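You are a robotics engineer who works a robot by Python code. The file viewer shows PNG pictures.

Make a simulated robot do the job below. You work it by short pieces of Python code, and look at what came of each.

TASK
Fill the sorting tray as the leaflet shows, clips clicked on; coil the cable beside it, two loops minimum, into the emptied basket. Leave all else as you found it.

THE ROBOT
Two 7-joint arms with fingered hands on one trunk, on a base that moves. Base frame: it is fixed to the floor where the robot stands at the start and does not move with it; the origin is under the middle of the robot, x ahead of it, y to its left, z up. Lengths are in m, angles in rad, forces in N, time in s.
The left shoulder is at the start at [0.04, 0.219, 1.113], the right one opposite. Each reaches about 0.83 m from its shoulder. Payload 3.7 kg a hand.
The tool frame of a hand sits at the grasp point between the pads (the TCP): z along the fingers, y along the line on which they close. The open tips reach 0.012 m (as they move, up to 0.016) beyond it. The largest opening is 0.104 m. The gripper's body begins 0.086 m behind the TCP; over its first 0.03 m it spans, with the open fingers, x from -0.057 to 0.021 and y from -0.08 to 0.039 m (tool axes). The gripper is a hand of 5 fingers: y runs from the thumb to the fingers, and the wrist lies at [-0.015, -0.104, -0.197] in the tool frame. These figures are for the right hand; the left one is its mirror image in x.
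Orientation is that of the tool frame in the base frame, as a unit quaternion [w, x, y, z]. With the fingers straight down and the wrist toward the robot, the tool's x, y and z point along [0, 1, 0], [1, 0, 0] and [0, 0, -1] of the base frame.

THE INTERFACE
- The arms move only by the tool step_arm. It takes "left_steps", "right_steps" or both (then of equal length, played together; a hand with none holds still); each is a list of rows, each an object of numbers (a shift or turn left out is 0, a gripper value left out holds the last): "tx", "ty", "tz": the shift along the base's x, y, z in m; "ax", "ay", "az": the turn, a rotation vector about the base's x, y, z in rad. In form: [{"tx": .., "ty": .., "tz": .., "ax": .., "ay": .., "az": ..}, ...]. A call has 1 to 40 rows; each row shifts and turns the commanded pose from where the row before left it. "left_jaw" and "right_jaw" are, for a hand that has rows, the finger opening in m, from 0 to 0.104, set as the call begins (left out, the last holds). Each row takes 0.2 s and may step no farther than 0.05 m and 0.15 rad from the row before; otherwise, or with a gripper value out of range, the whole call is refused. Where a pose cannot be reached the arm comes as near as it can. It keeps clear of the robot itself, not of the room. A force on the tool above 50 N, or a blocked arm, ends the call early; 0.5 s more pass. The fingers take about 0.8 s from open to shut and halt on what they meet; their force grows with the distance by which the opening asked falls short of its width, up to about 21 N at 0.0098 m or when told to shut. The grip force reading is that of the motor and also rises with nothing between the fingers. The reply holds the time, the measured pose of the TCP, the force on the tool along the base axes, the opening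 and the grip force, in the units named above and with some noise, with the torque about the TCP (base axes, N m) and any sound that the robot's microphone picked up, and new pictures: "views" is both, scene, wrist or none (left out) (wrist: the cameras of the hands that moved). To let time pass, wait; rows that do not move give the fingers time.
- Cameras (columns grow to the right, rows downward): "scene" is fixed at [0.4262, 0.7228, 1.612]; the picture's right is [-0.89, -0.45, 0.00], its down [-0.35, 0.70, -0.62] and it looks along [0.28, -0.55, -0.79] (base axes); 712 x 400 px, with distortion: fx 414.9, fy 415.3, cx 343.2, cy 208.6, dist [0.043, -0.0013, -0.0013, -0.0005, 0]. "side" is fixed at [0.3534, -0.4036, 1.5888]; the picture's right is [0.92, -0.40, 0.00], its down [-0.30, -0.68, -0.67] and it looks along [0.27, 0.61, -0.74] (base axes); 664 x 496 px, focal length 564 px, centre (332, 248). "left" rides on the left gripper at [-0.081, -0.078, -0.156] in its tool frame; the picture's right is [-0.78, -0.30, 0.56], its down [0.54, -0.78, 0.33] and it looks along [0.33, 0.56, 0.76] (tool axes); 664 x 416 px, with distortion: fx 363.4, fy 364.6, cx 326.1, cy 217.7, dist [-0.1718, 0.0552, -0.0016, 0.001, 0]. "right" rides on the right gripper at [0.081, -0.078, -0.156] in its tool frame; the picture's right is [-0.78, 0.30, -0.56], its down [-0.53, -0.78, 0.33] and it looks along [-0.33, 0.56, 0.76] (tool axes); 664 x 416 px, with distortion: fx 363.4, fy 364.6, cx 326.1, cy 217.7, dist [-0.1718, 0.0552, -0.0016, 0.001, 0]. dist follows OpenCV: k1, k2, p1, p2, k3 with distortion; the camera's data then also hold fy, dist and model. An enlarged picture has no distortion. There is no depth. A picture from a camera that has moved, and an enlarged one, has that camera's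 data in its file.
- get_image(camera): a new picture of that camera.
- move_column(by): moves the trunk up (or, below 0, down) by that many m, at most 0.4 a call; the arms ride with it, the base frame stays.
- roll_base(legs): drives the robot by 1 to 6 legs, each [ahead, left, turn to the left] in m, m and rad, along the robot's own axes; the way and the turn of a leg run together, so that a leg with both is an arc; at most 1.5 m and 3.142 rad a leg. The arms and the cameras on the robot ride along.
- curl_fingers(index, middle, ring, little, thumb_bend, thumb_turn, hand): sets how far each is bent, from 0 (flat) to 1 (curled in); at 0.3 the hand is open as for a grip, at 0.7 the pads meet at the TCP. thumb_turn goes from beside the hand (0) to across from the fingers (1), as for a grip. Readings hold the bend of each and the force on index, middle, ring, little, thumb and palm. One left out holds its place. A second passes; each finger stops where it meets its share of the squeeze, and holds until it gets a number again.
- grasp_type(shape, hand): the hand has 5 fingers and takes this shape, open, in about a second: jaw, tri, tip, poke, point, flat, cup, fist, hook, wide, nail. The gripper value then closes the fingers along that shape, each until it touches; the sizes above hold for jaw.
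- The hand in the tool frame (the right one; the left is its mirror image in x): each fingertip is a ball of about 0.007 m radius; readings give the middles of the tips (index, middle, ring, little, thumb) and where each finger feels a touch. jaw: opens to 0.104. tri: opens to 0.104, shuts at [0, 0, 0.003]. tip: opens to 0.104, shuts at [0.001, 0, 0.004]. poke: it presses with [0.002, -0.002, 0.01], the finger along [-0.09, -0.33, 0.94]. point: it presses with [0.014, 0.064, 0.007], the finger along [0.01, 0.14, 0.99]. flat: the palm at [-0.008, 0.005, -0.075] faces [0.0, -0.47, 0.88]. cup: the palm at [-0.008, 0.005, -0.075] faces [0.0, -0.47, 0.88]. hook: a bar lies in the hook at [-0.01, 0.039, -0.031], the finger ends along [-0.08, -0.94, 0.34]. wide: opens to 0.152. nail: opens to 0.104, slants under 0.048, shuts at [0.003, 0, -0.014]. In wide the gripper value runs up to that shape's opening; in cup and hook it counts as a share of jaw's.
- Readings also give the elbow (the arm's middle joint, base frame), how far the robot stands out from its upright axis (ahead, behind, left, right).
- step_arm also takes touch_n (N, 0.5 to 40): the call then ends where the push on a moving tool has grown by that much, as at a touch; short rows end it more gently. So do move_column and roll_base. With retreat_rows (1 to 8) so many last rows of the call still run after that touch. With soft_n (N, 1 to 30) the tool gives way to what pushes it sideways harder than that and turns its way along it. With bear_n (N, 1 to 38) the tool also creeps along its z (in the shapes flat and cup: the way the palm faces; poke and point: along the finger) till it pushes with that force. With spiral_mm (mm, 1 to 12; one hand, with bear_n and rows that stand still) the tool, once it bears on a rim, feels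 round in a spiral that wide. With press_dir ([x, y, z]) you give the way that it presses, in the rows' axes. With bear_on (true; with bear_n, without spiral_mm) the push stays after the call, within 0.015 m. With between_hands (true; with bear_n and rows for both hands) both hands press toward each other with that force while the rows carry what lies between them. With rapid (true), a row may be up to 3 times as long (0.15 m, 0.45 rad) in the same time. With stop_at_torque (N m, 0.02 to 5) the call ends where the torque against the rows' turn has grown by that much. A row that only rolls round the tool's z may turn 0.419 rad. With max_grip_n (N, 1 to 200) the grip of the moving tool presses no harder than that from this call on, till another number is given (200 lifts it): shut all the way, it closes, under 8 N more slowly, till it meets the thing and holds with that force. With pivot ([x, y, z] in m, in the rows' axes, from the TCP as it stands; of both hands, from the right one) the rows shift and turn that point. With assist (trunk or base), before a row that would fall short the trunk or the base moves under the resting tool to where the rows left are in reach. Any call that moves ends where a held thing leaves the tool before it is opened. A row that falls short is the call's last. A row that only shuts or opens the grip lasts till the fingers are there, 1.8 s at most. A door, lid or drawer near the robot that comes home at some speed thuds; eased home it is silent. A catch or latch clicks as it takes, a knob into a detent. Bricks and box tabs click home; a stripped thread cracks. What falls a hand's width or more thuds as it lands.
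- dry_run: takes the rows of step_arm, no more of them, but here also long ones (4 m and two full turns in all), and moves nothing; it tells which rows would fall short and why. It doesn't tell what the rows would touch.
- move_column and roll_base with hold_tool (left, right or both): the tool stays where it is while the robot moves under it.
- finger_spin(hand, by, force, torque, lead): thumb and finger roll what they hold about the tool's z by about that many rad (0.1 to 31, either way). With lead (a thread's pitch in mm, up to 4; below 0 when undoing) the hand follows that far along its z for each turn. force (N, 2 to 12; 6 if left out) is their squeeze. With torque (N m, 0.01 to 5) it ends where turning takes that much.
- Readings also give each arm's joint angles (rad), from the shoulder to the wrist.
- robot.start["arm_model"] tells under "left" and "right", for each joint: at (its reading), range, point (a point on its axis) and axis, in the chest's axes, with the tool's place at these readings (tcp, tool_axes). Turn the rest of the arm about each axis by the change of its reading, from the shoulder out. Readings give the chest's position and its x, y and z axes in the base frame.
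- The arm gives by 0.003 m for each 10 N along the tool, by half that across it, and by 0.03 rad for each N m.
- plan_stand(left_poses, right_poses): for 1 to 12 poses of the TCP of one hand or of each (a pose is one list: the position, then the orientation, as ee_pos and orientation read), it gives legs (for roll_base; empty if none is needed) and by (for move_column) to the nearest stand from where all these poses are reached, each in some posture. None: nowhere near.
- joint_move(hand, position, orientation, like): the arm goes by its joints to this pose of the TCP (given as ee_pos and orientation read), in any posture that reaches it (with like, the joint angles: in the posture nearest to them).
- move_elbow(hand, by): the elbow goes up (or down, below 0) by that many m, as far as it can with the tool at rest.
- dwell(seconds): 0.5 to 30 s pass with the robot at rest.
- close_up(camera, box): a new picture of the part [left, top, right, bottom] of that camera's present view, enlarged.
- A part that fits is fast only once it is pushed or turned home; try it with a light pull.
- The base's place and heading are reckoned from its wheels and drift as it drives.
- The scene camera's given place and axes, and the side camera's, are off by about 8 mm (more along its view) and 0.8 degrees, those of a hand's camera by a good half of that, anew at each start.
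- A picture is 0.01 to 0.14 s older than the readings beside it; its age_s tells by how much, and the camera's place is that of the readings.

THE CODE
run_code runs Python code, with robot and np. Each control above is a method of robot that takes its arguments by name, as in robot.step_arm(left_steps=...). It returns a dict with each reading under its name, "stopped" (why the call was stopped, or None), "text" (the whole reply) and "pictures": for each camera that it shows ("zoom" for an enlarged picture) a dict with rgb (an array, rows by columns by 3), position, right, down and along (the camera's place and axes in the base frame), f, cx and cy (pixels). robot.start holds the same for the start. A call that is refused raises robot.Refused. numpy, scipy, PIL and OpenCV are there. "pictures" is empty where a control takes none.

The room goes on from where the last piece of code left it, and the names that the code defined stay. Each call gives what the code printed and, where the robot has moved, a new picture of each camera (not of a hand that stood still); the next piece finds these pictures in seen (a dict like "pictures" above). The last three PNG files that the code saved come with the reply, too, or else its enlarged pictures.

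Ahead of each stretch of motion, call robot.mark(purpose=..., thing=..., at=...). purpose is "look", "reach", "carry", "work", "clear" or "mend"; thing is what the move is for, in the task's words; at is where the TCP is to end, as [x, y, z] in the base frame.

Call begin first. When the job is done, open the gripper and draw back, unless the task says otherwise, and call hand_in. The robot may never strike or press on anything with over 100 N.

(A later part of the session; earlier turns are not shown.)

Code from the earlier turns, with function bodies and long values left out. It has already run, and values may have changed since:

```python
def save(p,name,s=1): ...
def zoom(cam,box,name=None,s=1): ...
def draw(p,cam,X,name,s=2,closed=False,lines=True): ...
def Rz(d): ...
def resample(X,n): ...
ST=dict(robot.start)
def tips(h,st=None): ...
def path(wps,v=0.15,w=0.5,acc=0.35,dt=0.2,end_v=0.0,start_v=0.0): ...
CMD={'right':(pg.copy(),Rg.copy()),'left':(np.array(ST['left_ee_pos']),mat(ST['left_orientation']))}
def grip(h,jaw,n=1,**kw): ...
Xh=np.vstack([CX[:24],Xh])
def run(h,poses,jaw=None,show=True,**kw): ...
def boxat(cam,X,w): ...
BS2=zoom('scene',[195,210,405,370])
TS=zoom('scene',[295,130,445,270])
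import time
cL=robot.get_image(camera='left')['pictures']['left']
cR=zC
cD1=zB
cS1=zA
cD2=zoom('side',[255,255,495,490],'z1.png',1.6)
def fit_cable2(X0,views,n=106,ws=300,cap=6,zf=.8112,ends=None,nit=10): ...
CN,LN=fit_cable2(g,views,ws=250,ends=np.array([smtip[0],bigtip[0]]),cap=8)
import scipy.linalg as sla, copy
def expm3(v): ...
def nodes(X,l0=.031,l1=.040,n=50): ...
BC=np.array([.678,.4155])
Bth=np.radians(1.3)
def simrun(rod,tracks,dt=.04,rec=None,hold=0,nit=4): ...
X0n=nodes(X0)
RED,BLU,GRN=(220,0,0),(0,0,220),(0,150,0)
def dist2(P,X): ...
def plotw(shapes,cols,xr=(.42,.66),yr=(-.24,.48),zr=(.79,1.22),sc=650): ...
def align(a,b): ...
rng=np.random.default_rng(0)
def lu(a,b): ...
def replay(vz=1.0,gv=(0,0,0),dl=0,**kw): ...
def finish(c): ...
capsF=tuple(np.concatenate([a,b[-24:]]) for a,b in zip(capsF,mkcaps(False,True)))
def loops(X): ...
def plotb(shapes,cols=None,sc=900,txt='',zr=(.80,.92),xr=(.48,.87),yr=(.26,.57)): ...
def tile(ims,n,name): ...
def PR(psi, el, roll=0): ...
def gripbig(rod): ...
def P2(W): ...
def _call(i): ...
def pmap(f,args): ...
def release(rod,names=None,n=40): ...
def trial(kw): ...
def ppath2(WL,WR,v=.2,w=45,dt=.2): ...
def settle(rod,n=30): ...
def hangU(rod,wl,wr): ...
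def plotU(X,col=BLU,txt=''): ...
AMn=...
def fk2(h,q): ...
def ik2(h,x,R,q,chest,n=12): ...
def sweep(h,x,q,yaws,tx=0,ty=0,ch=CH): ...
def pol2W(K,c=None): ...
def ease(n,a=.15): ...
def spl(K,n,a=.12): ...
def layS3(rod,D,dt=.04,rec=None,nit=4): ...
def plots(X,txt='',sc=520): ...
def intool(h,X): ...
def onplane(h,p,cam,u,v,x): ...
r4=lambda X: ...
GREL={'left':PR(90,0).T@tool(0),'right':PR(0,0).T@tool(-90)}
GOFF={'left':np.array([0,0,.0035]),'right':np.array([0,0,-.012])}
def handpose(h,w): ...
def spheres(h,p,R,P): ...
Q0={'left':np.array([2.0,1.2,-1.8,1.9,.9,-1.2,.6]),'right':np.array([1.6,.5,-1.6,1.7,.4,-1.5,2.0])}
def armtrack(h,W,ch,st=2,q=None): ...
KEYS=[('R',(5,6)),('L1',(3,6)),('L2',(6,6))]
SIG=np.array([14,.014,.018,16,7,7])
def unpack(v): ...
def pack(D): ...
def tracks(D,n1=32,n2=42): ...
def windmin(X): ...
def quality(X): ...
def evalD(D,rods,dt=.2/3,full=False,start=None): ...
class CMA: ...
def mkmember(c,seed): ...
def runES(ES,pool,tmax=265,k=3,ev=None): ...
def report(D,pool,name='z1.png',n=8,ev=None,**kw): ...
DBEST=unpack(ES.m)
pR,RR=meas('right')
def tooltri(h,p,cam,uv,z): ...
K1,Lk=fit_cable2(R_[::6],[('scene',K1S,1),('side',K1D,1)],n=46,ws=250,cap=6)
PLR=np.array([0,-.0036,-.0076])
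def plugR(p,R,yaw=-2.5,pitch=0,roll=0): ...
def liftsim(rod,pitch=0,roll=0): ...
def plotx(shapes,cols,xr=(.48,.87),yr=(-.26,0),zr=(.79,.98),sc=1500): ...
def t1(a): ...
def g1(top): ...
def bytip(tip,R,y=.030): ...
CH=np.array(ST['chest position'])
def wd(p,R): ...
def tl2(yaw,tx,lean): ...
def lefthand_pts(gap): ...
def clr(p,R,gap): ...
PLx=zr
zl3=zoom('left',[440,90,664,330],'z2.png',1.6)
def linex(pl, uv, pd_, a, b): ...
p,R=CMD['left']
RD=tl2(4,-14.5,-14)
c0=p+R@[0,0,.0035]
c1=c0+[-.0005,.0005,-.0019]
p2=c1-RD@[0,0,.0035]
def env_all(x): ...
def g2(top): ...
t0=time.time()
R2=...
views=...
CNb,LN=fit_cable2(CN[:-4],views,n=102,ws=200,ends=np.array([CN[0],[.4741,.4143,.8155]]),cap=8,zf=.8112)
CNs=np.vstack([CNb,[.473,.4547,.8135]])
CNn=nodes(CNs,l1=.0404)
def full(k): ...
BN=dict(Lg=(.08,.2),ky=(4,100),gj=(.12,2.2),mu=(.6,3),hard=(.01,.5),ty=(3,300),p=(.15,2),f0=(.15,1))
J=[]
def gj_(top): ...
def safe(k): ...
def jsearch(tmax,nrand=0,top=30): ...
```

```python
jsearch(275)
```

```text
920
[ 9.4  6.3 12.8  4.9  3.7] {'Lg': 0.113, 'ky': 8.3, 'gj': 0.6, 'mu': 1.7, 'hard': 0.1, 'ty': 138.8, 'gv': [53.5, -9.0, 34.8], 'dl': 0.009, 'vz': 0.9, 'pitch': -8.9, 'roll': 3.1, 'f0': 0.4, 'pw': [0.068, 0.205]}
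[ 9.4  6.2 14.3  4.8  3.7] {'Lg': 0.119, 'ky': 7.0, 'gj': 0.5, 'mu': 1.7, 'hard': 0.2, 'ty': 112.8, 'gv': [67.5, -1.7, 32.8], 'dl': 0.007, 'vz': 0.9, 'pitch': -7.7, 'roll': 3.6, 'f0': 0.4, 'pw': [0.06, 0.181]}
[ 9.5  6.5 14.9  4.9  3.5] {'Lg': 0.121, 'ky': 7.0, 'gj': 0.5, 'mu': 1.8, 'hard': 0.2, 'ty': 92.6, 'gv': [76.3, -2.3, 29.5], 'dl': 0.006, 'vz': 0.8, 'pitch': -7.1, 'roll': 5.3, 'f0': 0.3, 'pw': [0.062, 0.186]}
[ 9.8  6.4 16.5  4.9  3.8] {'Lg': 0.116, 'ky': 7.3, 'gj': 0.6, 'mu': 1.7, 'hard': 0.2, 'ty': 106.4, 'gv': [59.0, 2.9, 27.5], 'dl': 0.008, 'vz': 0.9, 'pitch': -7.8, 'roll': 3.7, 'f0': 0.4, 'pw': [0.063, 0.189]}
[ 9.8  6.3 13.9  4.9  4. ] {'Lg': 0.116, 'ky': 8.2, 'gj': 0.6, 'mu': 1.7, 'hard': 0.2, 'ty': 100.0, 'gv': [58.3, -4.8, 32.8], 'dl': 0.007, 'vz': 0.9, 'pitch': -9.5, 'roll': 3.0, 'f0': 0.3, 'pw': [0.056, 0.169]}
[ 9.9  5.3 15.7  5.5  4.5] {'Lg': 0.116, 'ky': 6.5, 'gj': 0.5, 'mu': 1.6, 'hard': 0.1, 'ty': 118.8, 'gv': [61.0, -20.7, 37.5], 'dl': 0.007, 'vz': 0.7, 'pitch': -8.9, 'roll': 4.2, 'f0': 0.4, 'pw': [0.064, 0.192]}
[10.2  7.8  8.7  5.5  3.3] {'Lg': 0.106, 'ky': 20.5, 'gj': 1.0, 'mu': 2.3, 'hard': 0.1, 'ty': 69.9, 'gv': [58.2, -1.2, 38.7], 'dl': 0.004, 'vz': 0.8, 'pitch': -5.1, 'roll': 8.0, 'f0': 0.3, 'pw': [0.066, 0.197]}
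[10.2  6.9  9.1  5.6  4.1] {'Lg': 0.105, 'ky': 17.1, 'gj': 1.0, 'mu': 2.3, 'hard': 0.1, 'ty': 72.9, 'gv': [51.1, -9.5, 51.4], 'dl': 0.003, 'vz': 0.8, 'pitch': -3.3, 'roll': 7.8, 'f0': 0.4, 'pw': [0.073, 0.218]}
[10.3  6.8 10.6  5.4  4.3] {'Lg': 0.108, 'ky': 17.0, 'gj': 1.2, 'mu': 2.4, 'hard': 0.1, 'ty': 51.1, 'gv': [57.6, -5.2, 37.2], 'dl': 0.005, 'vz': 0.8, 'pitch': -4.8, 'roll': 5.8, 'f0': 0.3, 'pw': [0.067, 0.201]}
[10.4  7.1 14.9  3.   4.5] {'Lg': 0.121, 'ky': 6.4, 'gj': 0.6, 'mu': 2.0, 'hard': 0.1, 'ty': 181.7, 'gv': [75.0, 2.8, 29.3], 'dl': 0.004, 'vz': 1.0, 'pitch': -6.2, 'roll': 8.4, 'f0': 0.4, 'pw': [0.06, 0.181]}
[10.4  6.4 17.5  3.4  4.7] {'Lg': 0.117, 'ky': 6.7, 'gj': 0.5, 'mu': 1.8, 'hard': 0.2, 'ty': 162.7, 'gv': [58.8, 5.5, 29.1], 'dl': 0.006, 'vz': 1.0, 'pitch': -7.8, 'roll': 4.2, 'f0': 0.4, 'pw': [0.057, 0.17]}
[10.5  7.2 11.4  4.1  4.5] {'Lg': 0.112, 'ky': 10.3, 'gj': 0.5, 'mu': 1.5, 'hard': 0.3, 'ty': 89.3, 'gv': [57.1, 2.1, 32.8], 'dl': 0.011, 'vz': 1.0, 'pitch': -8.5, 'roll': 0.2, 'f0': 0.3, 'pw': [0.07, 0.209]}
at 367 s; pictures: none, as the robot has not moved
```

```python
jsearch(275,top=24)
tile([plotw([Xh[24:-2],o[0],CNn,o[1],K1,o[2]],[RED,BLU,RED,GRN,RED,BLU],xr=(.42,.86)) for sc,k,o in J[:3]],3,'z1.png')
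```

```text
1400
[ 9.4  6.2 13.6  4.9  3.6] {'Lg': 0.115, 'ky': 7.8, 'gj': 0.5, 'mu': 1.7, 'hard': 0.1, 'ty': 156.5, 'gv': [49.5, -5.7, 36.1], 'dl': 0.008, 'vz': 0.9, 'pitch': -9.5, 'roll': 4.3, 'f0': 0.4, 'pw': [0.067, 0.202]}
[ 9.4  6.6 16.6  4.   3.4] {'Lg': 0.113, 'ky': 7.0, 'gj': 0.8, 'mu': 1.8, 'hard': 0.2, 'ty': 300.0, 'gv': [105.5, -7.3, 15.2], 'dl': 0.009, 'vz': 1.0, 'pitch': -7.2, 'roll': 6.2, 'f0': 0.4, 'pw': [0.044, 0.131]}
[ 9.4  6.3 12.8  4.9  3.7] {'Lg': 0.113, 'ky': 8.3, 'gj': 0.6, 'mu': 1.7, 'hard': 0.1, 'ty': 138.8, 'gv': [53.5, -9.0, 34.8], 'dl': 0.009, 'vz': 0.9, 'pitch': -8.9, 'roll': 3.1, 'f0': 0.4, 'pw': [0.068, 0.205]}
[ 9.4  6.2 14.3  4.8  3.7] {'Lg': 0.119, 'ky': 7.0, 'gj': 0.5, 'mu': 1.7, 'hard': 0.2, 'ty': 112.8, 'gv': [67.5, -1.7, 32.8], 'dl': 0.007, 'vz': 0.9, 'pitch': -7.7, 'roll': 3.6, 'f0': 0.4, 'pw': [0.06, 0.181]}
[ 9.5  6.2 15.3  4.2  3.9] {'Lg': 0.107, 'ky': 7.5, 'gj': 1.0, 'mu': 2.3, 'hard': 0.3, 'ty': 259.9, 'gv': [81.8, -0.7, 17.3], 'dl': 0.005, 'vz': 1.0, 'pitch': -7.0, 'roll': 7.1, 'f0': 0.4, 'pw': [0.021, 0.064]}
[ 9.5  6.5 14.9  4.9  3.5] {'Lg': 0.121, 'ky': 7.0, 'gj': 0.5, 'mu': 1.8, 'hard': 0.2, 'ty': 92.6, 'gv': [76.3, -2.3, 29.5], 'dl': 0.006, 'vz': 0.8, 'pitch': -7.1, 'roll': 5.3, 'f0': 0.3, 'pw': [0.062, 0.186]}
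[ 9.7  6.4 14.6  5.2  3.7] {'Lg': 0.115, 'ky': 7.1, 'gj': 0.6, 'mu': 1.6, 'hard': 0.2, 'ty': 121.0, 'gv': [69.0, -5.1, 37.8], 'dl': 0.007, 'vz': 0.8, 'pitch': -9.9, 'roll': 4.6, 'f0': 0.4, 'pw': [0.058, 0.173]}
[ 9.7  7.1 16.4  4.6  3.1] {'Lg': 0.116, 'ky': 6.2, 'gj': 0.7, 'mu': 1.8, 'hard': 0.2, 'ty': 269.6, 'gv': [98.2, -1.6, 21.7], 'dl': 0.007, 'vz': 0.9, 'pitch': -6.9, 'roll': 6.7, 'f0': 0.4, 'pw': [0.039, 0.117]}
[ 9.8  6.4 16.5  4.9  3.8] {'Lg': 0.116, 'ky': 7.3, 'gj': 0.6, 'mu': 1.7, 'hard': 0.2, 'ty': 106.4, 'gv': [59.0, 2.9, 27.5], 'dl': 0.008, 'vz': 0.9, 'pitch': -7.8, 'roll': 3.7, 'f0': 0.4, 'pw': [0.063, 0.189]}
[ 9.8  6.3 13.9  4.9  4. ] {'Lg': 0.116, 'ky': 8.2, 'gj': 0.6, 'mu': 1.7, 'hard': 0.2, 'ty': 100.0, 'gv': [58.3, -4.8, 32.8], 'dl': 0.007, 'vz': 0.9, 'pitch': -9.5, 'roll': 3.0, 'f0': 0.3, 'pw': [0.056, 0.169]}
[9.8 6.4 9.4 5.5 4. ] {'Lg': 0.107, 'ky': 19.8, 'gj': 1.0, 'mu': 2.4, 'hard': 0.1, 'ty': 62.3, 'gv': [49.6, -8.5, 46.8], 'dl': 0.001, 'vz': 0.8, 'pitch': -2.9, 'roll': 8.4, 'f0': 0.4, 'pw': [0.073, 0.22]}
[ 9.9  5.3 15.7  5.5  4.5] {'Lg': 0.116, 'ky': 6.5, 'gj': 0.5, 'mu': 1.6, 'hard': 0.1, 'ty': 118.8, 'gv': [61.0, -20.7, 37.5], 'dl': 0.007, 'vz': 0.7, 'pitch': -8.9, 'roll': 4.2, 'f0': 0.4, 'pw': [0.064, 0.192]}
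at 367 s; pictures: z1.png
```

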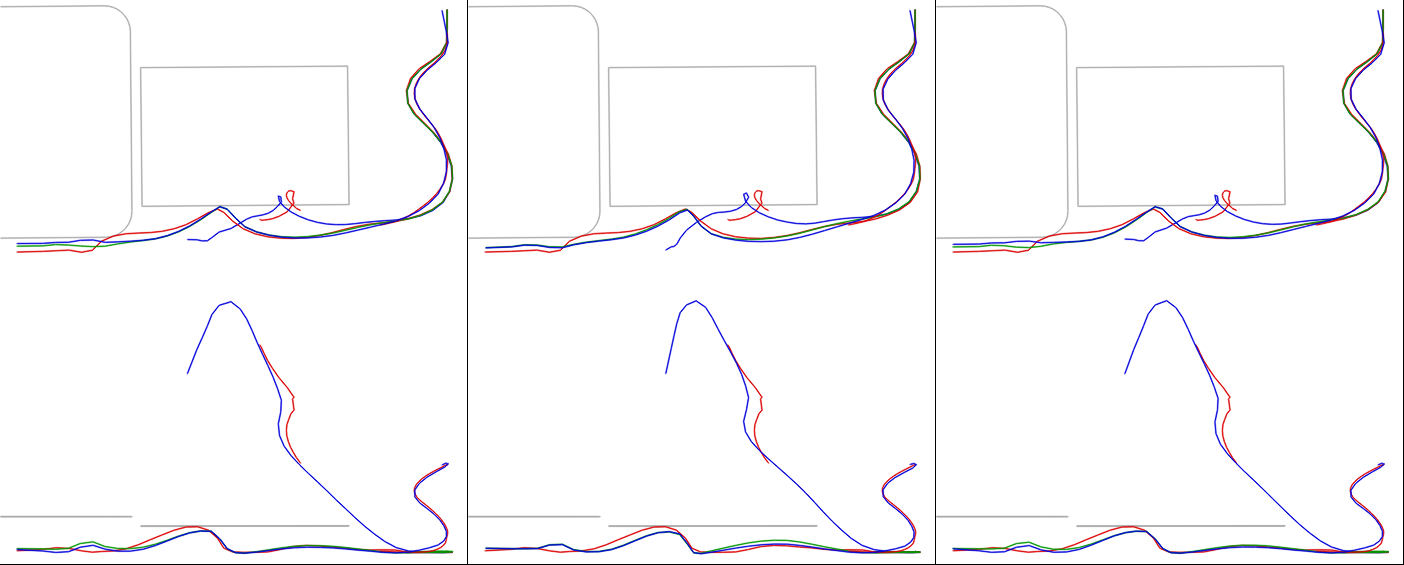

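```python
def nominal(h,p,R): return p+R@GOFF[h],R@GREL[h].T
def toW(p,Rn,psi0=0):
    t=Rn[:,2]; psi=np.degrees(np.arctan2(t[1],t[0])); psi=(psi-psi0+180)%360-180+psi0; el=np.degrees(np.arcsin(t[2])); D=PR(psi,el).T@Rn; return np.r_[p,psi,el,np.degrees(np.arctan2(D[1,0],D[0,0]))]
GOFF['right']=PLR.copy(); wl0=toW(*nominal('left',np.array([.4745,.435,.816])-RD@GOFF['left'],RD),90); wr0=toW(*nominal('right',pR,RR)); print(wl0,wr0)
def member(k,rollL,seed):
    k=dict(k); pi,ro,f0=k.pop('pitch'),k.pop('roll'),k.pop('f0'); rod,xs,xh=replay(**k); rod.K[0]/=f0; rod.K[-1]/=f0; rod=finish((0,k,(rod,))); liftsim(rod,pi,ro)
    p,R=gripbig(rod); t=rod.R[-1][:,2]; Rt=align(t,np.array([-.03,1,0]))@R; simrun(rod,{'L':path([(p,R),(wl0[:3],expm3(np.radians([0,rollL,0]))@Rt)],w=1.2)},hold=5)
    rod.grip('L',rod.M-1,wl0[:3],PR(*wl0[3:])); rod.grip('R',0,wr0[:3],PR(*wr0[3:])); rod.mub=np.random.default_rng(seed).uniform(.6,1.7); return rod
HUw=([.62,.51,1.39,68,18,3],[.63,.33,1.20,5,22,8])
LIFT=([wl0,[.468,.433,.86,92,-22,-12],[.49,.42,.95,82,-28,10],[.53,.41,1.10,72,-10,14],[.56,.43,1.30,68,12,8],HUw[0]],[wr0,[.77,-.2,.98,5,8,0],[.66,-.17,1.07,-10,16,0],[.55,-.08,1.18,-25,22,3],[.53,.10,1.24,-15,22,6],HUw[1]])
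def toU(rod):
    rod=rod.clone(); a,b=ppath2(*LIFT); simrun(rod,{'L':P2(a),'R':P2(b)}); settle(rod); rod.mu=rod.mub; rod.caps=tuple(a[-24:] for a in capsF); return rod
def diverse(J,n,top):
    F=np.array([[np.log(k['Lg'])*6,np.log(k['ky']),np.log(k['gj']),np.log(min(k['ty'],60)),k['gv'][0]/40,np.log(k['pw'][0])*.7] for sc,k,o in J[:top]]); sel=[0]
    while len(sel)<n: sel.append(int((np.linalg.norm(F[:,None]-F[sel][None],axis=2).min(1)-np.arange(len(F))/top*.6).argmax()))
    return sel
SEL=diverse(J,16,700); print([round(J[i][0][0],1) for i in SEL])
PW=[toU(member(J[i][1],-8,i)) for i in SEL]; PTk=[toU(member(J[i][1],75,i)) for i in SEL]
for r in PW: print({a:round(r.par[a],3) for a in('Lg','ky','gj','ty','hard')},round(r.mu,2),round(r.twist(),2),round(r.x[:,2].min(),3))
CHL=CH+[0,.16,0]
def unpack(v):
    D={}; k=0
    for n,sh in KEYS: D[n]=v[k:k+sh[0]*6].reshape(sh)*SIG; k+=sh[0]*6
    D['c']=np.array([.645,.415])+v[k:k+2]*.008
    for n,_ in KEYS: D[n][:,4]=np.clip(D[n][:,4],-20 if n!='R' else -5,35); D[n][:,5]=np.clip(D[n][:,5],-30,37); D[n][:,1]=np.abs(D[n][:,1])
    D['R'][-1,2]=np.clip(D['R'][-1,2],.822,.832); D['L2'][-1,2]=np.clip(D['L2'][-1,2],.829,.838); D['R'][-1,4:]=np.clip(D['R'][-1,4:],[-2,-15],[12,20]); D['L2'][-1,4:]=np.clip(D['L2'][-1,4:],[-18,-20],[5,30])
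    D['R'][:-1,2]=np.maximum(D['R'][:-1,2],.86); D['L2'][:-1,2]=np.maximum(D['L2'][:-1,2],.86); return D
D3=copy.deepcopy(DBEST); D3['L1'][:,4]-=14; D3['L2'][:,4]-=14; D3['R'][:,4]+=5; D3=unpack(pack(D3))
report(D3,PW,'z1.png'); report(D3,PTk,'z2.png')
```

```text
[  0.4745   0.435    0.816   90.4278 -13.5454 -14.9244] [ 0.8285 -0.2026  0.9477  9.903   3.9114 -4.0231]
[np.float64(9.4), np.float64(15.6), np.float64(16.3), np.float64(15.0), np.float64(13.1), np.float64(17.6), np.float64(11.5), np.float64(13.0), np.float64(11.3), np.float64(14.9), np.float64(13.1), np.float64(10.7), np.float64(11.7), np.float64(16.2), np.float64(11.2), np.float64(16.0)]
{'Lg': 0.115, 'ky': 7.796, 'gj': 0.53, 'ty': 156.453, 'hard': 0.129} 1.3 -0.2 0.894
{'Lg': 0.127, 'ky': 63.146, 'gj': 0.213, 'ty': 8.056, 'hard': 0.056} 1.41 0.03 0.895
{'Lg': 0.122, 'ky': 22.259, 'gj': 0.204, 'ty': 17.425, 'hard': 0.096} 0.68 -0.27 0.899
{'Lg': 0.121, 'ky': 87.793, 'gj': 0.468, 'ty': 144.903, 'hard': 0.262} 1.55 -0.15 0.912
{'Lg': 0.115, 'ky': 14.684, 'gj': 0.878, 'ty': 5.586, 'hard': 0.025} 1.62 0.14 0.891
{'Lg': 0.111, 'ky': 12.431, 'gj': 0.492, 'ty': 39.377, 'hard': 0.126} 1.15 -0.32 0.895
{'Lg': 0.102, 'ky': 30.842, 'gj': 1.109, 'ty': 49.848, 'hard': 0.136} 1.67 -0.08 0.888
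{'Lg': 0.133, 'ky': 12.609, 'gj': 0.293, 'ty': 12.16, 'hard': 0.174} 0.86 -0.05 0.913
{'Lg': 0.108, 'ky': 6.37, 'gj': 0.88, 'ty': 300.0, 'hard': 0.411} 0.79 -0.12 0.888
{'Lg': 0.143, 'ky': 55.921, 'gj': 0.189, 'ty': 137.163, 'hard': 0.063} 0.93 -0.31 0.915
{'Lg': 0.123, 'ky': 4.745, 'gj': 0.503, 'ty': 19.95, 'hard': 0.041} 0.87 -0.34 0.894
{'Lg': 0.121, 'ky': 6.952, 'gj': 0.632, 'ty': 300.0, 'hard': 0.08} 0.83 -0.29 0.879
{'Lg': 0.129, 'ky': 7.512, 'gj': 0.228, 'ty': 269.784, 'hard': 0.5} 1.49 -0.56 0.904
{'Lg': 0.112, 'ky': 47.589, 'gj': 0.451, 'ty': 91.028, 'hard': 0.022} 0.65 -0.28 0.901
{'Lg': 0.111, 'ky': 16.96, 'gj': 0.545, 'ty': 28.365, 'hard': 0.248} 0.77 -0.32 0.901
{'Lg': 0.133, 'ky': 20.548, 'gj': 0.223, 'ty': 21.535, 'hard': 0.117} 1.33 -0.19 0.908
Q [ 4.4  0.3  3.2 -0.8  3.5  4.1  3.9 -0.6  3.7 -1.   4.4  4.4  4.2  2.8  3.5 -0.3] mean 2.49 pen 0.76 clear 0.18
R [[-81.257, 0.07, 1.134, 5.56, 25.716, 13.987], [-36.027, 0.098, 1.071, 90.593, 30.743, -14.711], [61.995, 0.1, 1.022, 143.707, 12.993, 3.679], [161.687, 0.071, 0.899, 249.336, 0.0, 2.144], [202.358, 0.047, 0.83, 259.874, 0.808, 12.819]]
L1 [[113.897, 0.106, 1.372, 71.702, 21.0, 5.043], [82.603, 0.16, 1.311, 42.48, 8.447, -5.519], [56.532, 0.207, 1.256, 16.981, 21.0, -1.877]]
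L2 [[-17.187, 0.108, 1.218, 10.647, 6.6, -8.179], [-96.262, 0.078, 1.124, -22.207, 9.312, -14.625], [-155.698, 0.076, 1.031, -37.505, 0.088, 9.561], [-240.433, 0.067, 0.967, -73.84, 3.319, 24.118], [-302.113, 0.065, 0.892, -73.897, 1.231, 22.612], [-405.468, 0.062, 0.838, -111.969, -13.048, 26.942]]
c [0.651, 0.42]
Q [ 4.2  1.6  3.2 -0.1  2.9  4.  -1.1 -1.2  1.1 -0.8  4.4  4.1  4.   0.4  2.5 -0.6] mean 1.77 pen 0.76 clear 0.17
R [[-81.257, 0.07, 1.134, 5.56, 25.716, 13.987], [-36.027, 0.098, 1.071, 90.593, 30.743, -14.711], [61.995, 0.1, 1.022, 143.707, 12.993, 3.679], [161.687, 0.071, 0.899, 249.336, 0.0, 2.144], [202.358, 0.047, 0.83, 259.874, 0.808, 12.819]]
L1 [[113.897, 0.106, 1.372, 71.702, 21.0, 5.043], [82.603, 0.16, 1.311, 42.48, 8.447, -5.519], [56.532, 0.207, 1.256, 16.981, 21.0, -1.877]]
L2 [[-17.187, 0.108, 1.218, 10.647, 6.6, -8.179], [-96.262, 0.078, 1.124, -22.207, 9.312, -14.625], [-155.698, 0.076, 1.031, -37.505, 0.088, 9.561], [-240.433, 0.067, 0.967, -73.84, 3.319, 24.118], [-302.113, 0.065, 0.892, -73.897, 1.231, 22.612], [-405.468, 0.062, 0.838, -111.969, -13.048, 26.942]]
c [0.651, 0.42]
at 367 s; pictures: z1.png, z2.png
```

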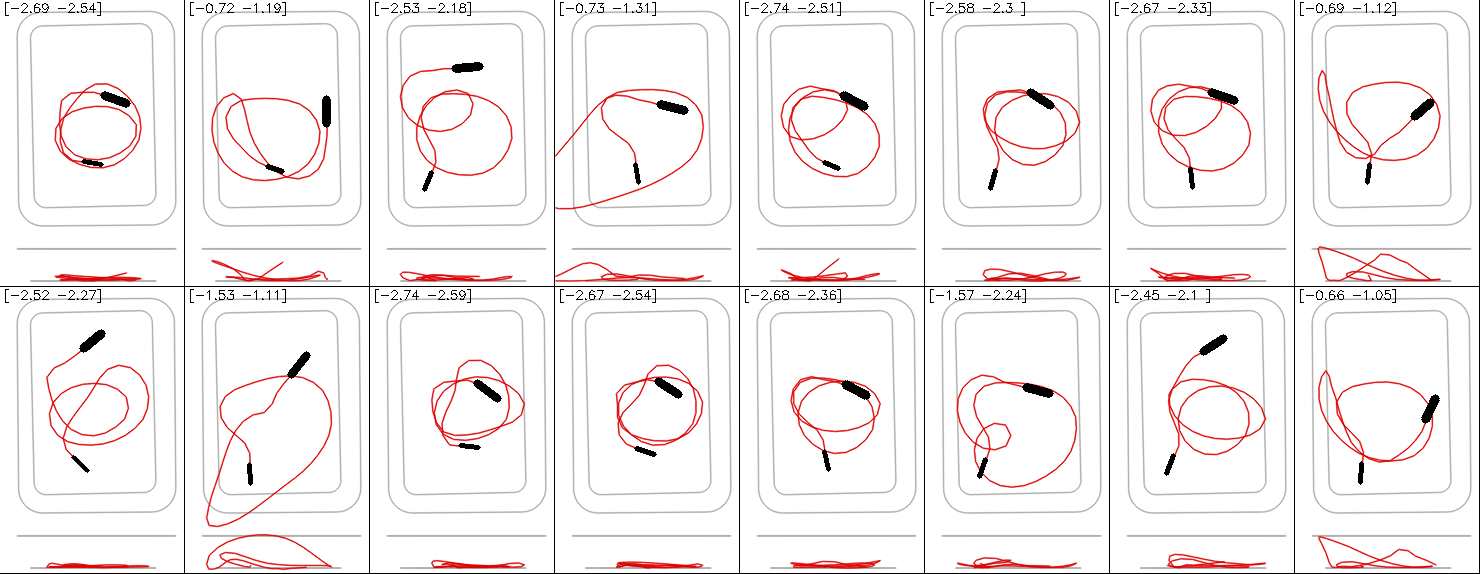

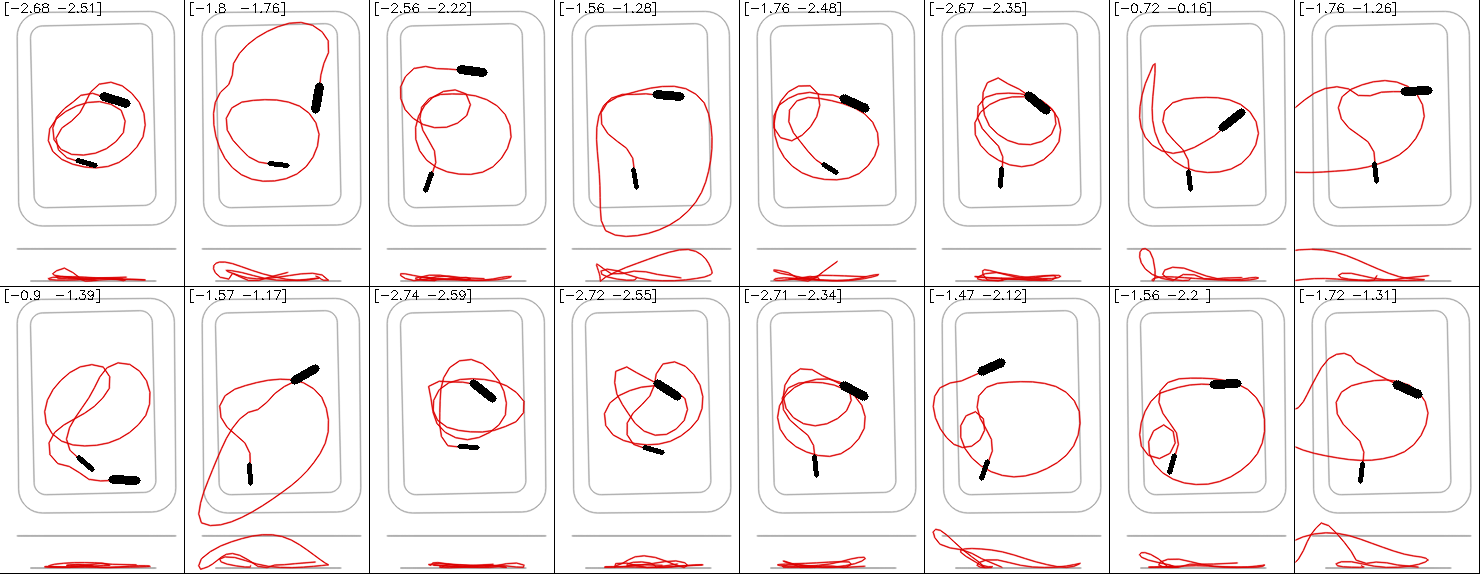

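```python
def retwist(rod,deg):
    rod=rod.clone(); g=rod.grips['L']; Rl=g['Rl'].copy(); n=int(abs(deg)/8)+1
    for j in range(1,n+1): g['Rl']=Rl@Rz(deg*j/n); rod.step(.04)
    settle(rod,20); return rod
PX={d:[retwist(r,d) for r in PW] for d in (-90,-180,-300)}
for d in PX:
    o=pmap(lambda r:(lambda a:(a[0][0],a[2][0][2]))(evalD(D3,[r],full=True)),PX[d]); print(d,np.round([a[0] for a in o],1),np.mean([a[0] for a in o]).round(2))
    if d==-180: tile([plotb([a[1]],txt=str(np.round(loops(a[1])[:2],2)),sc=600,zr=(.8,.89)) for a in o],8,'z1.png')
EW=CMA(pack(D3),sig=.7,lam=20); ET=CMA(pack(D3),sig=.7,lam=20)
runES(ET,PTk,k=3,tmax=200)
```

```text
-90 [ 4.4  0.3  3.1 -0.6  3.7  3.8  4.2  3.4  4.  -1.2  4.2  4.4  4.1  3.9  3.6 -0.5] 2.8
-180 [ 4.2  0.2  3.3  3.9  3.7  3.6  4.1  2.8  4.  -5.5  3.9  4.2  3.8  3.7  3.5 -0. ] 2.72
-300 [ 3.9  0.1  3.1 -0.9  3.6  3.8  3.9  3.3  3.6 -0.4  3.9  4.1 -0.7  3.5  3.4 -0.6] 2.33
7 [[-1.34  0.53  1.47 -1.02 -0.46 -1.03  1.21]
 [ 0.07  1.96  3.09  1.19  0.96  0.84  2.69]]
at 367 s; pictures: z1.png
```

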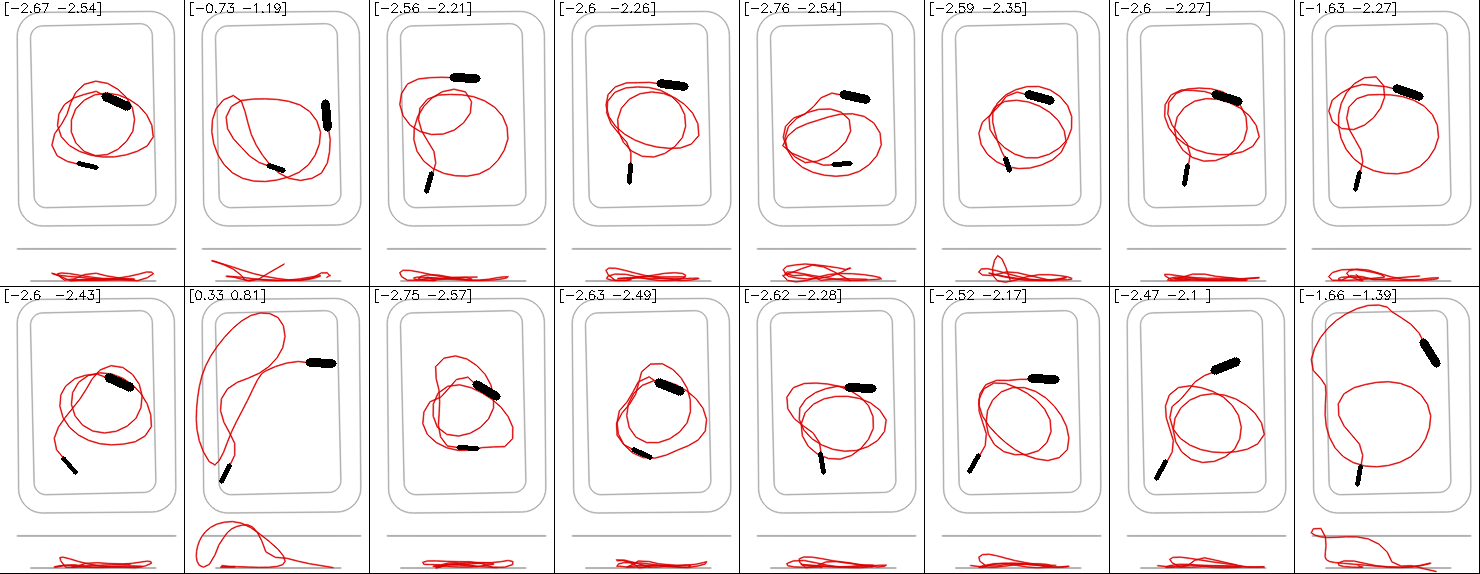

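```python
runES(ET,PTk,k=3,tmax=280)
```

```text
18 [[ 1.21  1.76 -0.52 -1.2   1.91  0.8   0.49  0.17 -0.31  2.39  0.78  1.14]
 [ 2.69  2.94  1.07  0.62  3.09  2.62  2.68  1.06  0.57  3.24  1.65  2.21]]
at 367 s; pictures: none, as the robot has not moved
```

```python
runES(ET,PTk,k=3,tmax=280)
```

```text
29 [[1.14 0.09 2.36 2.49 2.69 2.57 2.8  3.02 1.42 0.62 3.12 3.06]
 [2.21 1.47 2.9  3.14 3.04 3.11 3.24 3.34 2.61 1.43 3.4  3.39]]
at 367 s; pictures: none, as the robot has not moved
```

```python
runES(ET,PTk,k=3,tmax=240); report(unpack(ET.m),PTk,'z1.png'); report(unpack(ET.m),PW,'z2.png')
```

```text
38 [[0.62 3.12 3.06 2.18 2.95 3.09 1.02 2.45 2.53 1.56 3.16 3.06]
 [1.43 3.4  3.39 2.99 3.29 3.32 2.89 3.13 3.08 3.1  3.44 3.42]]
Q [ 4.3  4.2  3.9 -1.3  4.1  4.1  1.3  3.6  1.7  2.7  4.3  4.3  4.1  3.8  4.1  3.8] mean 3.33 pen 0.64 clear 0.01
R [[-37.327, 0.044, 1.13, 50.045, 35.0, 33.591], [-51.403, 0.066, 1.063, 74.165, 35.0, -15.294], [23.331, 0.059, 1.008, 124.562, 11.45, 12.363], [144.018, 0.03, 0.919, 228.347, -5.0, 6.784], [205.481, 0.002, 0.832, 237.299, -2.0, 12.92]]
L1 [[88.68, 0.108, 1.379, 34.724, 12.584, 13.12], [74.358, 0.188, 1.292, 44.478, 11.579, -15.23], [59.734, 0.235, 1.258, 34.607, 33.484, -11.797]]
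L2 [[-11.011, 0.111, 1.22, 36.727, 17.958, -16.649], [-71.756, 0.113, 1.122, 6.163, 14.215, -23.04], [-147.812, 0.069, 1.004, -5.731, -9.141, 26.363], [-238.644, 0.106, 0.971, -51.553, -2.29, 8.92], [-295.798, 0.065, 0.893, -78.443, 3.696, 28.408], [-411.906, 0.06, 0.838, -122.455, -18.0, 22.413]]
c [0.637, 0.432]
Q [4.4 4.3 3.3 3.8 4.3 4.2 3.8 3.9 3.9 2.9 4.3 4.3 4.2 4.  3.9 4. ] mean 3.96 pen 0.64 clear 0.0
R [[-37.327, 0.044, 1.13, 50.045, 35.0, 33.591], [-51.403, 0.066, 1.063, 74.165, 35.0, -15.294], [23.331, 0.059, 1.008, 124.562, 11.45, 12.363], [144.018, 0.03, 0.919, 228.347, -5.0, 6.784], [205.481, 0.002, 0.832, 237.299, -2.0, 12.92]]
L1 [[88.68, 0.108, 1.379, 34.724, 12.584, 13.12], [74.358, 0.188, 1.292, 44.478, 11.579, -15.23], [59.734, 0.235, 1.258, 34.607, 33.484, -11.797]]
L2 [[-11.011, 0.111, 1.22, 36.727, 17.958, -16.649], [-71.756, 0.113, 1.122, 6.163, 14.215, -23.04], [-147.812, 0.069, 1.004, -5.731, -9.141, 26.363], [-238.644, 0.106, 0.971, -51.553, -2.29, 8.92], [-295.798, 0.065, 0.893, -78.443, 3.696, 28.408], [-411.906, 0.06, 0.838, -122.455, -18.0, 22.413]]
c [0.637, 0.432]
at 367 s; pictures: z1.png, z2.png
```

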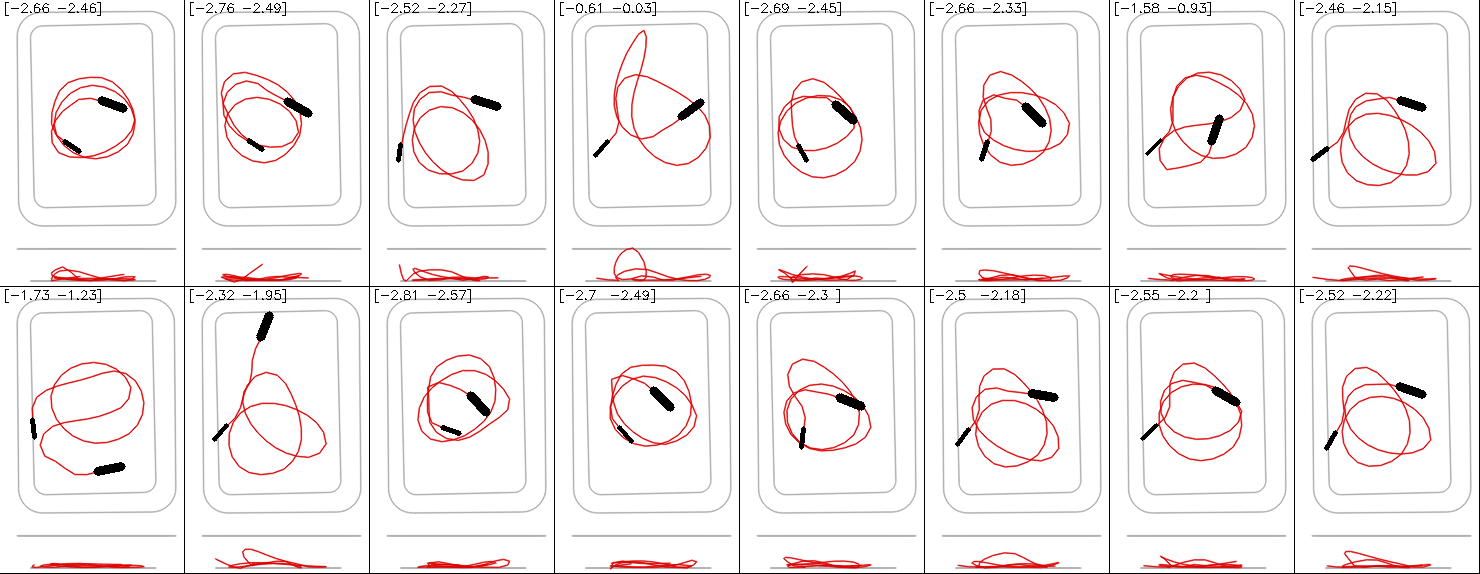

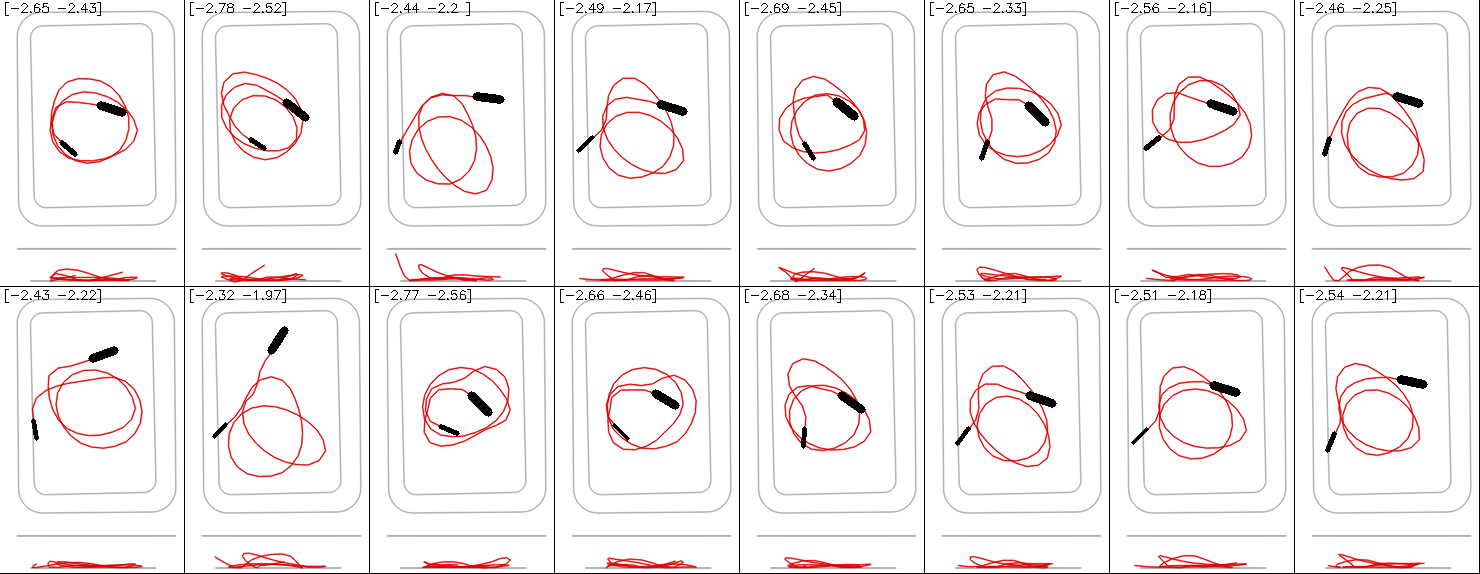

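```python
def ikb(h,p,R,q,base,n=25):
    Rb=Rz(base[2]); c=np.array([CH[0]+base[0],CH[1]+base[1],CH[2]+base[3]]); q,e,P=ik2(h,Rb.T@(p-c),Rb.T@R,q,np.zeros(3),n); return q,e,P@Rb.T+c
for base in ((0,.16,0,0),(0,.10,0,0),(0,.16,0,-.1),(0,.16,-15,0),(0,.2,-30,0),(0,.25,-30,-.05)):
    out=[]
    for roll in (25,10,0,-10,-20,-30):
        q=Q0['left']; best=None
        for psi in range(0,-200,-5):
            q,e,P=ikb('left',*handpose('left',np.array([.675,.385,.836,psi,-12,roll])),q,base,25 if psi==0 else 10)
            m=np.minimum(q-AMn['left']['rg'][:,0],AMn['left']['rg'][:,1]-q)
            if e>.002 or q[3]<.45 or m.min()<.06: break
            best=psi
        out.append((roll,best))
    print(base,out)
save(robot.get_image(camera='side')['pictures']['side'],'z1.png',2)
```

```text
(0, 0.16, 0, 0) [(25, -155), (10, -45), (0, -25), (-10, -20), (-20, -15), (-30, -10)]
(0, 0.1, 0, 0) [(25, -150), (10, -140), (0, -35), (-10, -20), (-20, -15), (-30, -10)]
(0, 0.16, 0, -0.1) [(25, -150), (10, -145), (0, -45), (-10, -35), (-20, -25), (-30, -20)]
(0, 0.16, -15, 0) [(25, -170), (10, -165), (0, -160), (-10, -55), (-20, -40), (-30, -30)]
(0, 0.2, -30, 0) [(25, -180), (10, -180), (0, -180), (-10, -180), (-20, -75), (-30, -50)]
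(0, 0.25, -30, -0.05) [(25, -180), (10, -180), (0, -175), (-10, -170), (-20, -75), (-30, -60)]
at 368 s; pictures: z1.png
```

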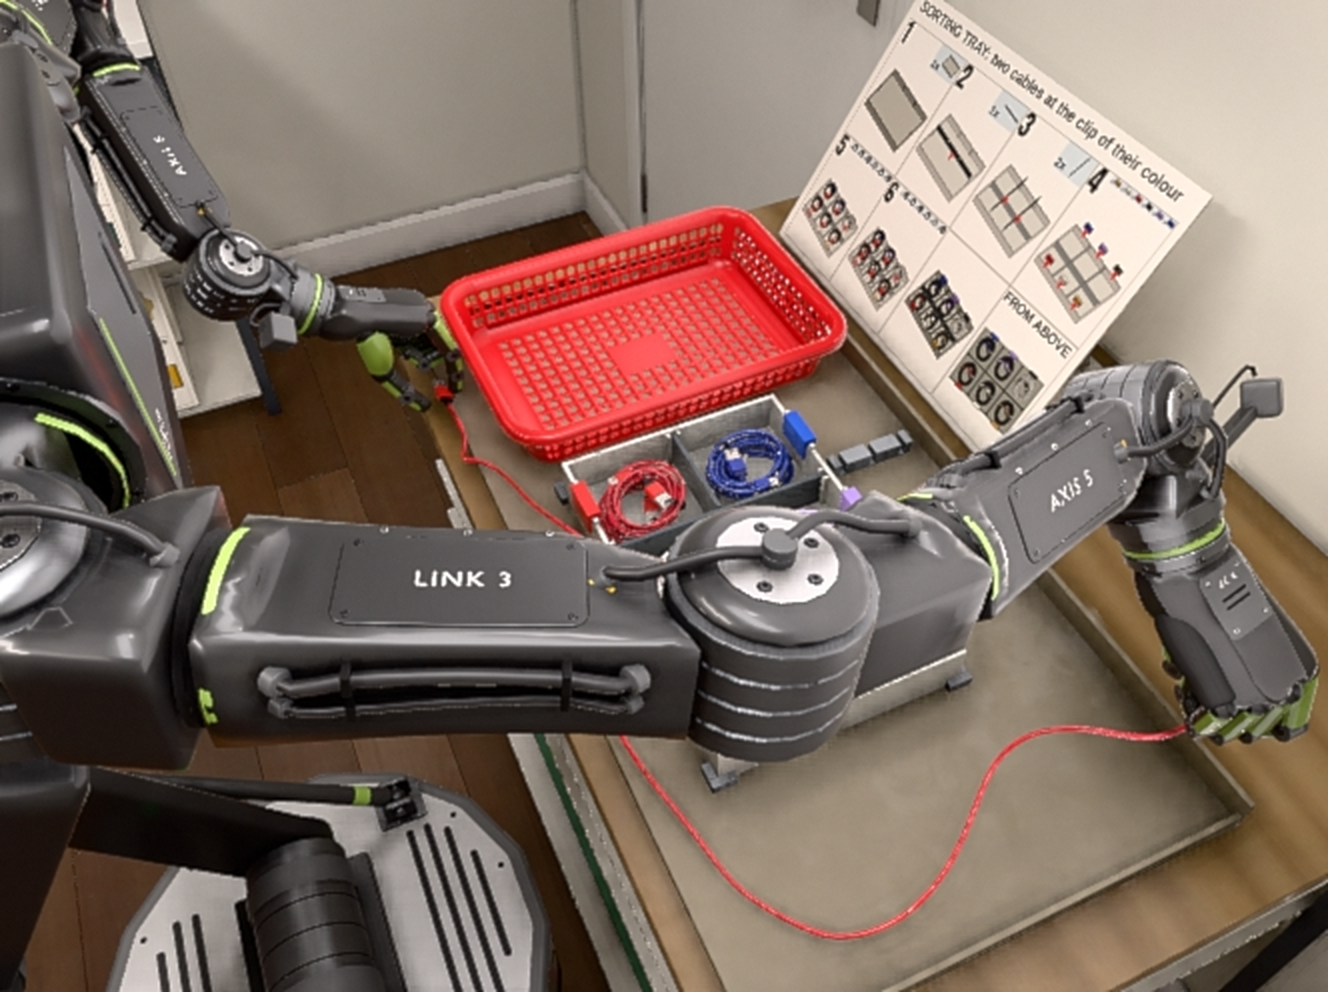

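```python
DT1=unpack(ET.m)
robot.mark(purpose='reach',thing="loose cable's big plug",at=list(map(float,CMD['left'][0])))
r=grip('left',0.0,n=3,max_grip_n=8); print(r4(tips('left')[[0,4]]),ST['left_fingertips'],ST.get('left_touch'))
zl=zoom('left',[250,215,420,321],'z1.png',1.6); zd=zoom('side',boxat('side',[.475,.435,.83],70),'z2.png',1.6)
```

```text
left t 369.2 pos [0.4703, 0.4363, 0.8175] rpy [-14.3 -14.4   3.6] F [-0.2, -0.6, 0.6] M [-0.01, 0.0, 0.01] gap 0.007 g 3.4 [2.8, 0.1, 0.0, 0.1, 2.9, 0.0] q [ 0.69  1.44 -1.84  2.32 -0.69 -0.86  2.22]
  | left joints allow a turn about the tool's z of: [0.698, -1.92]
   err mm [ 0.2 -1.6  1.2] deg [-0.3   0.1  -0.45]
[[0.4854 0.4362 0.8174]
 [0.4658 0.4351 0.8149]] [[-0.0001, 0.0146, 0.004], [0.0076, -0.0041, -0.0532], [0.0246, -0.0072, -0.0611], [0.0366, -0.0064, -0.0668], [-0.0005, -0.0051, 0.0016]] [[-0.0004, 0.0091, 0.0038], None, None, None, [-0.0005, 0.0015, 0.0017]]
at 369 s; pictures: scene, left, side, z1.png, z2.png
```

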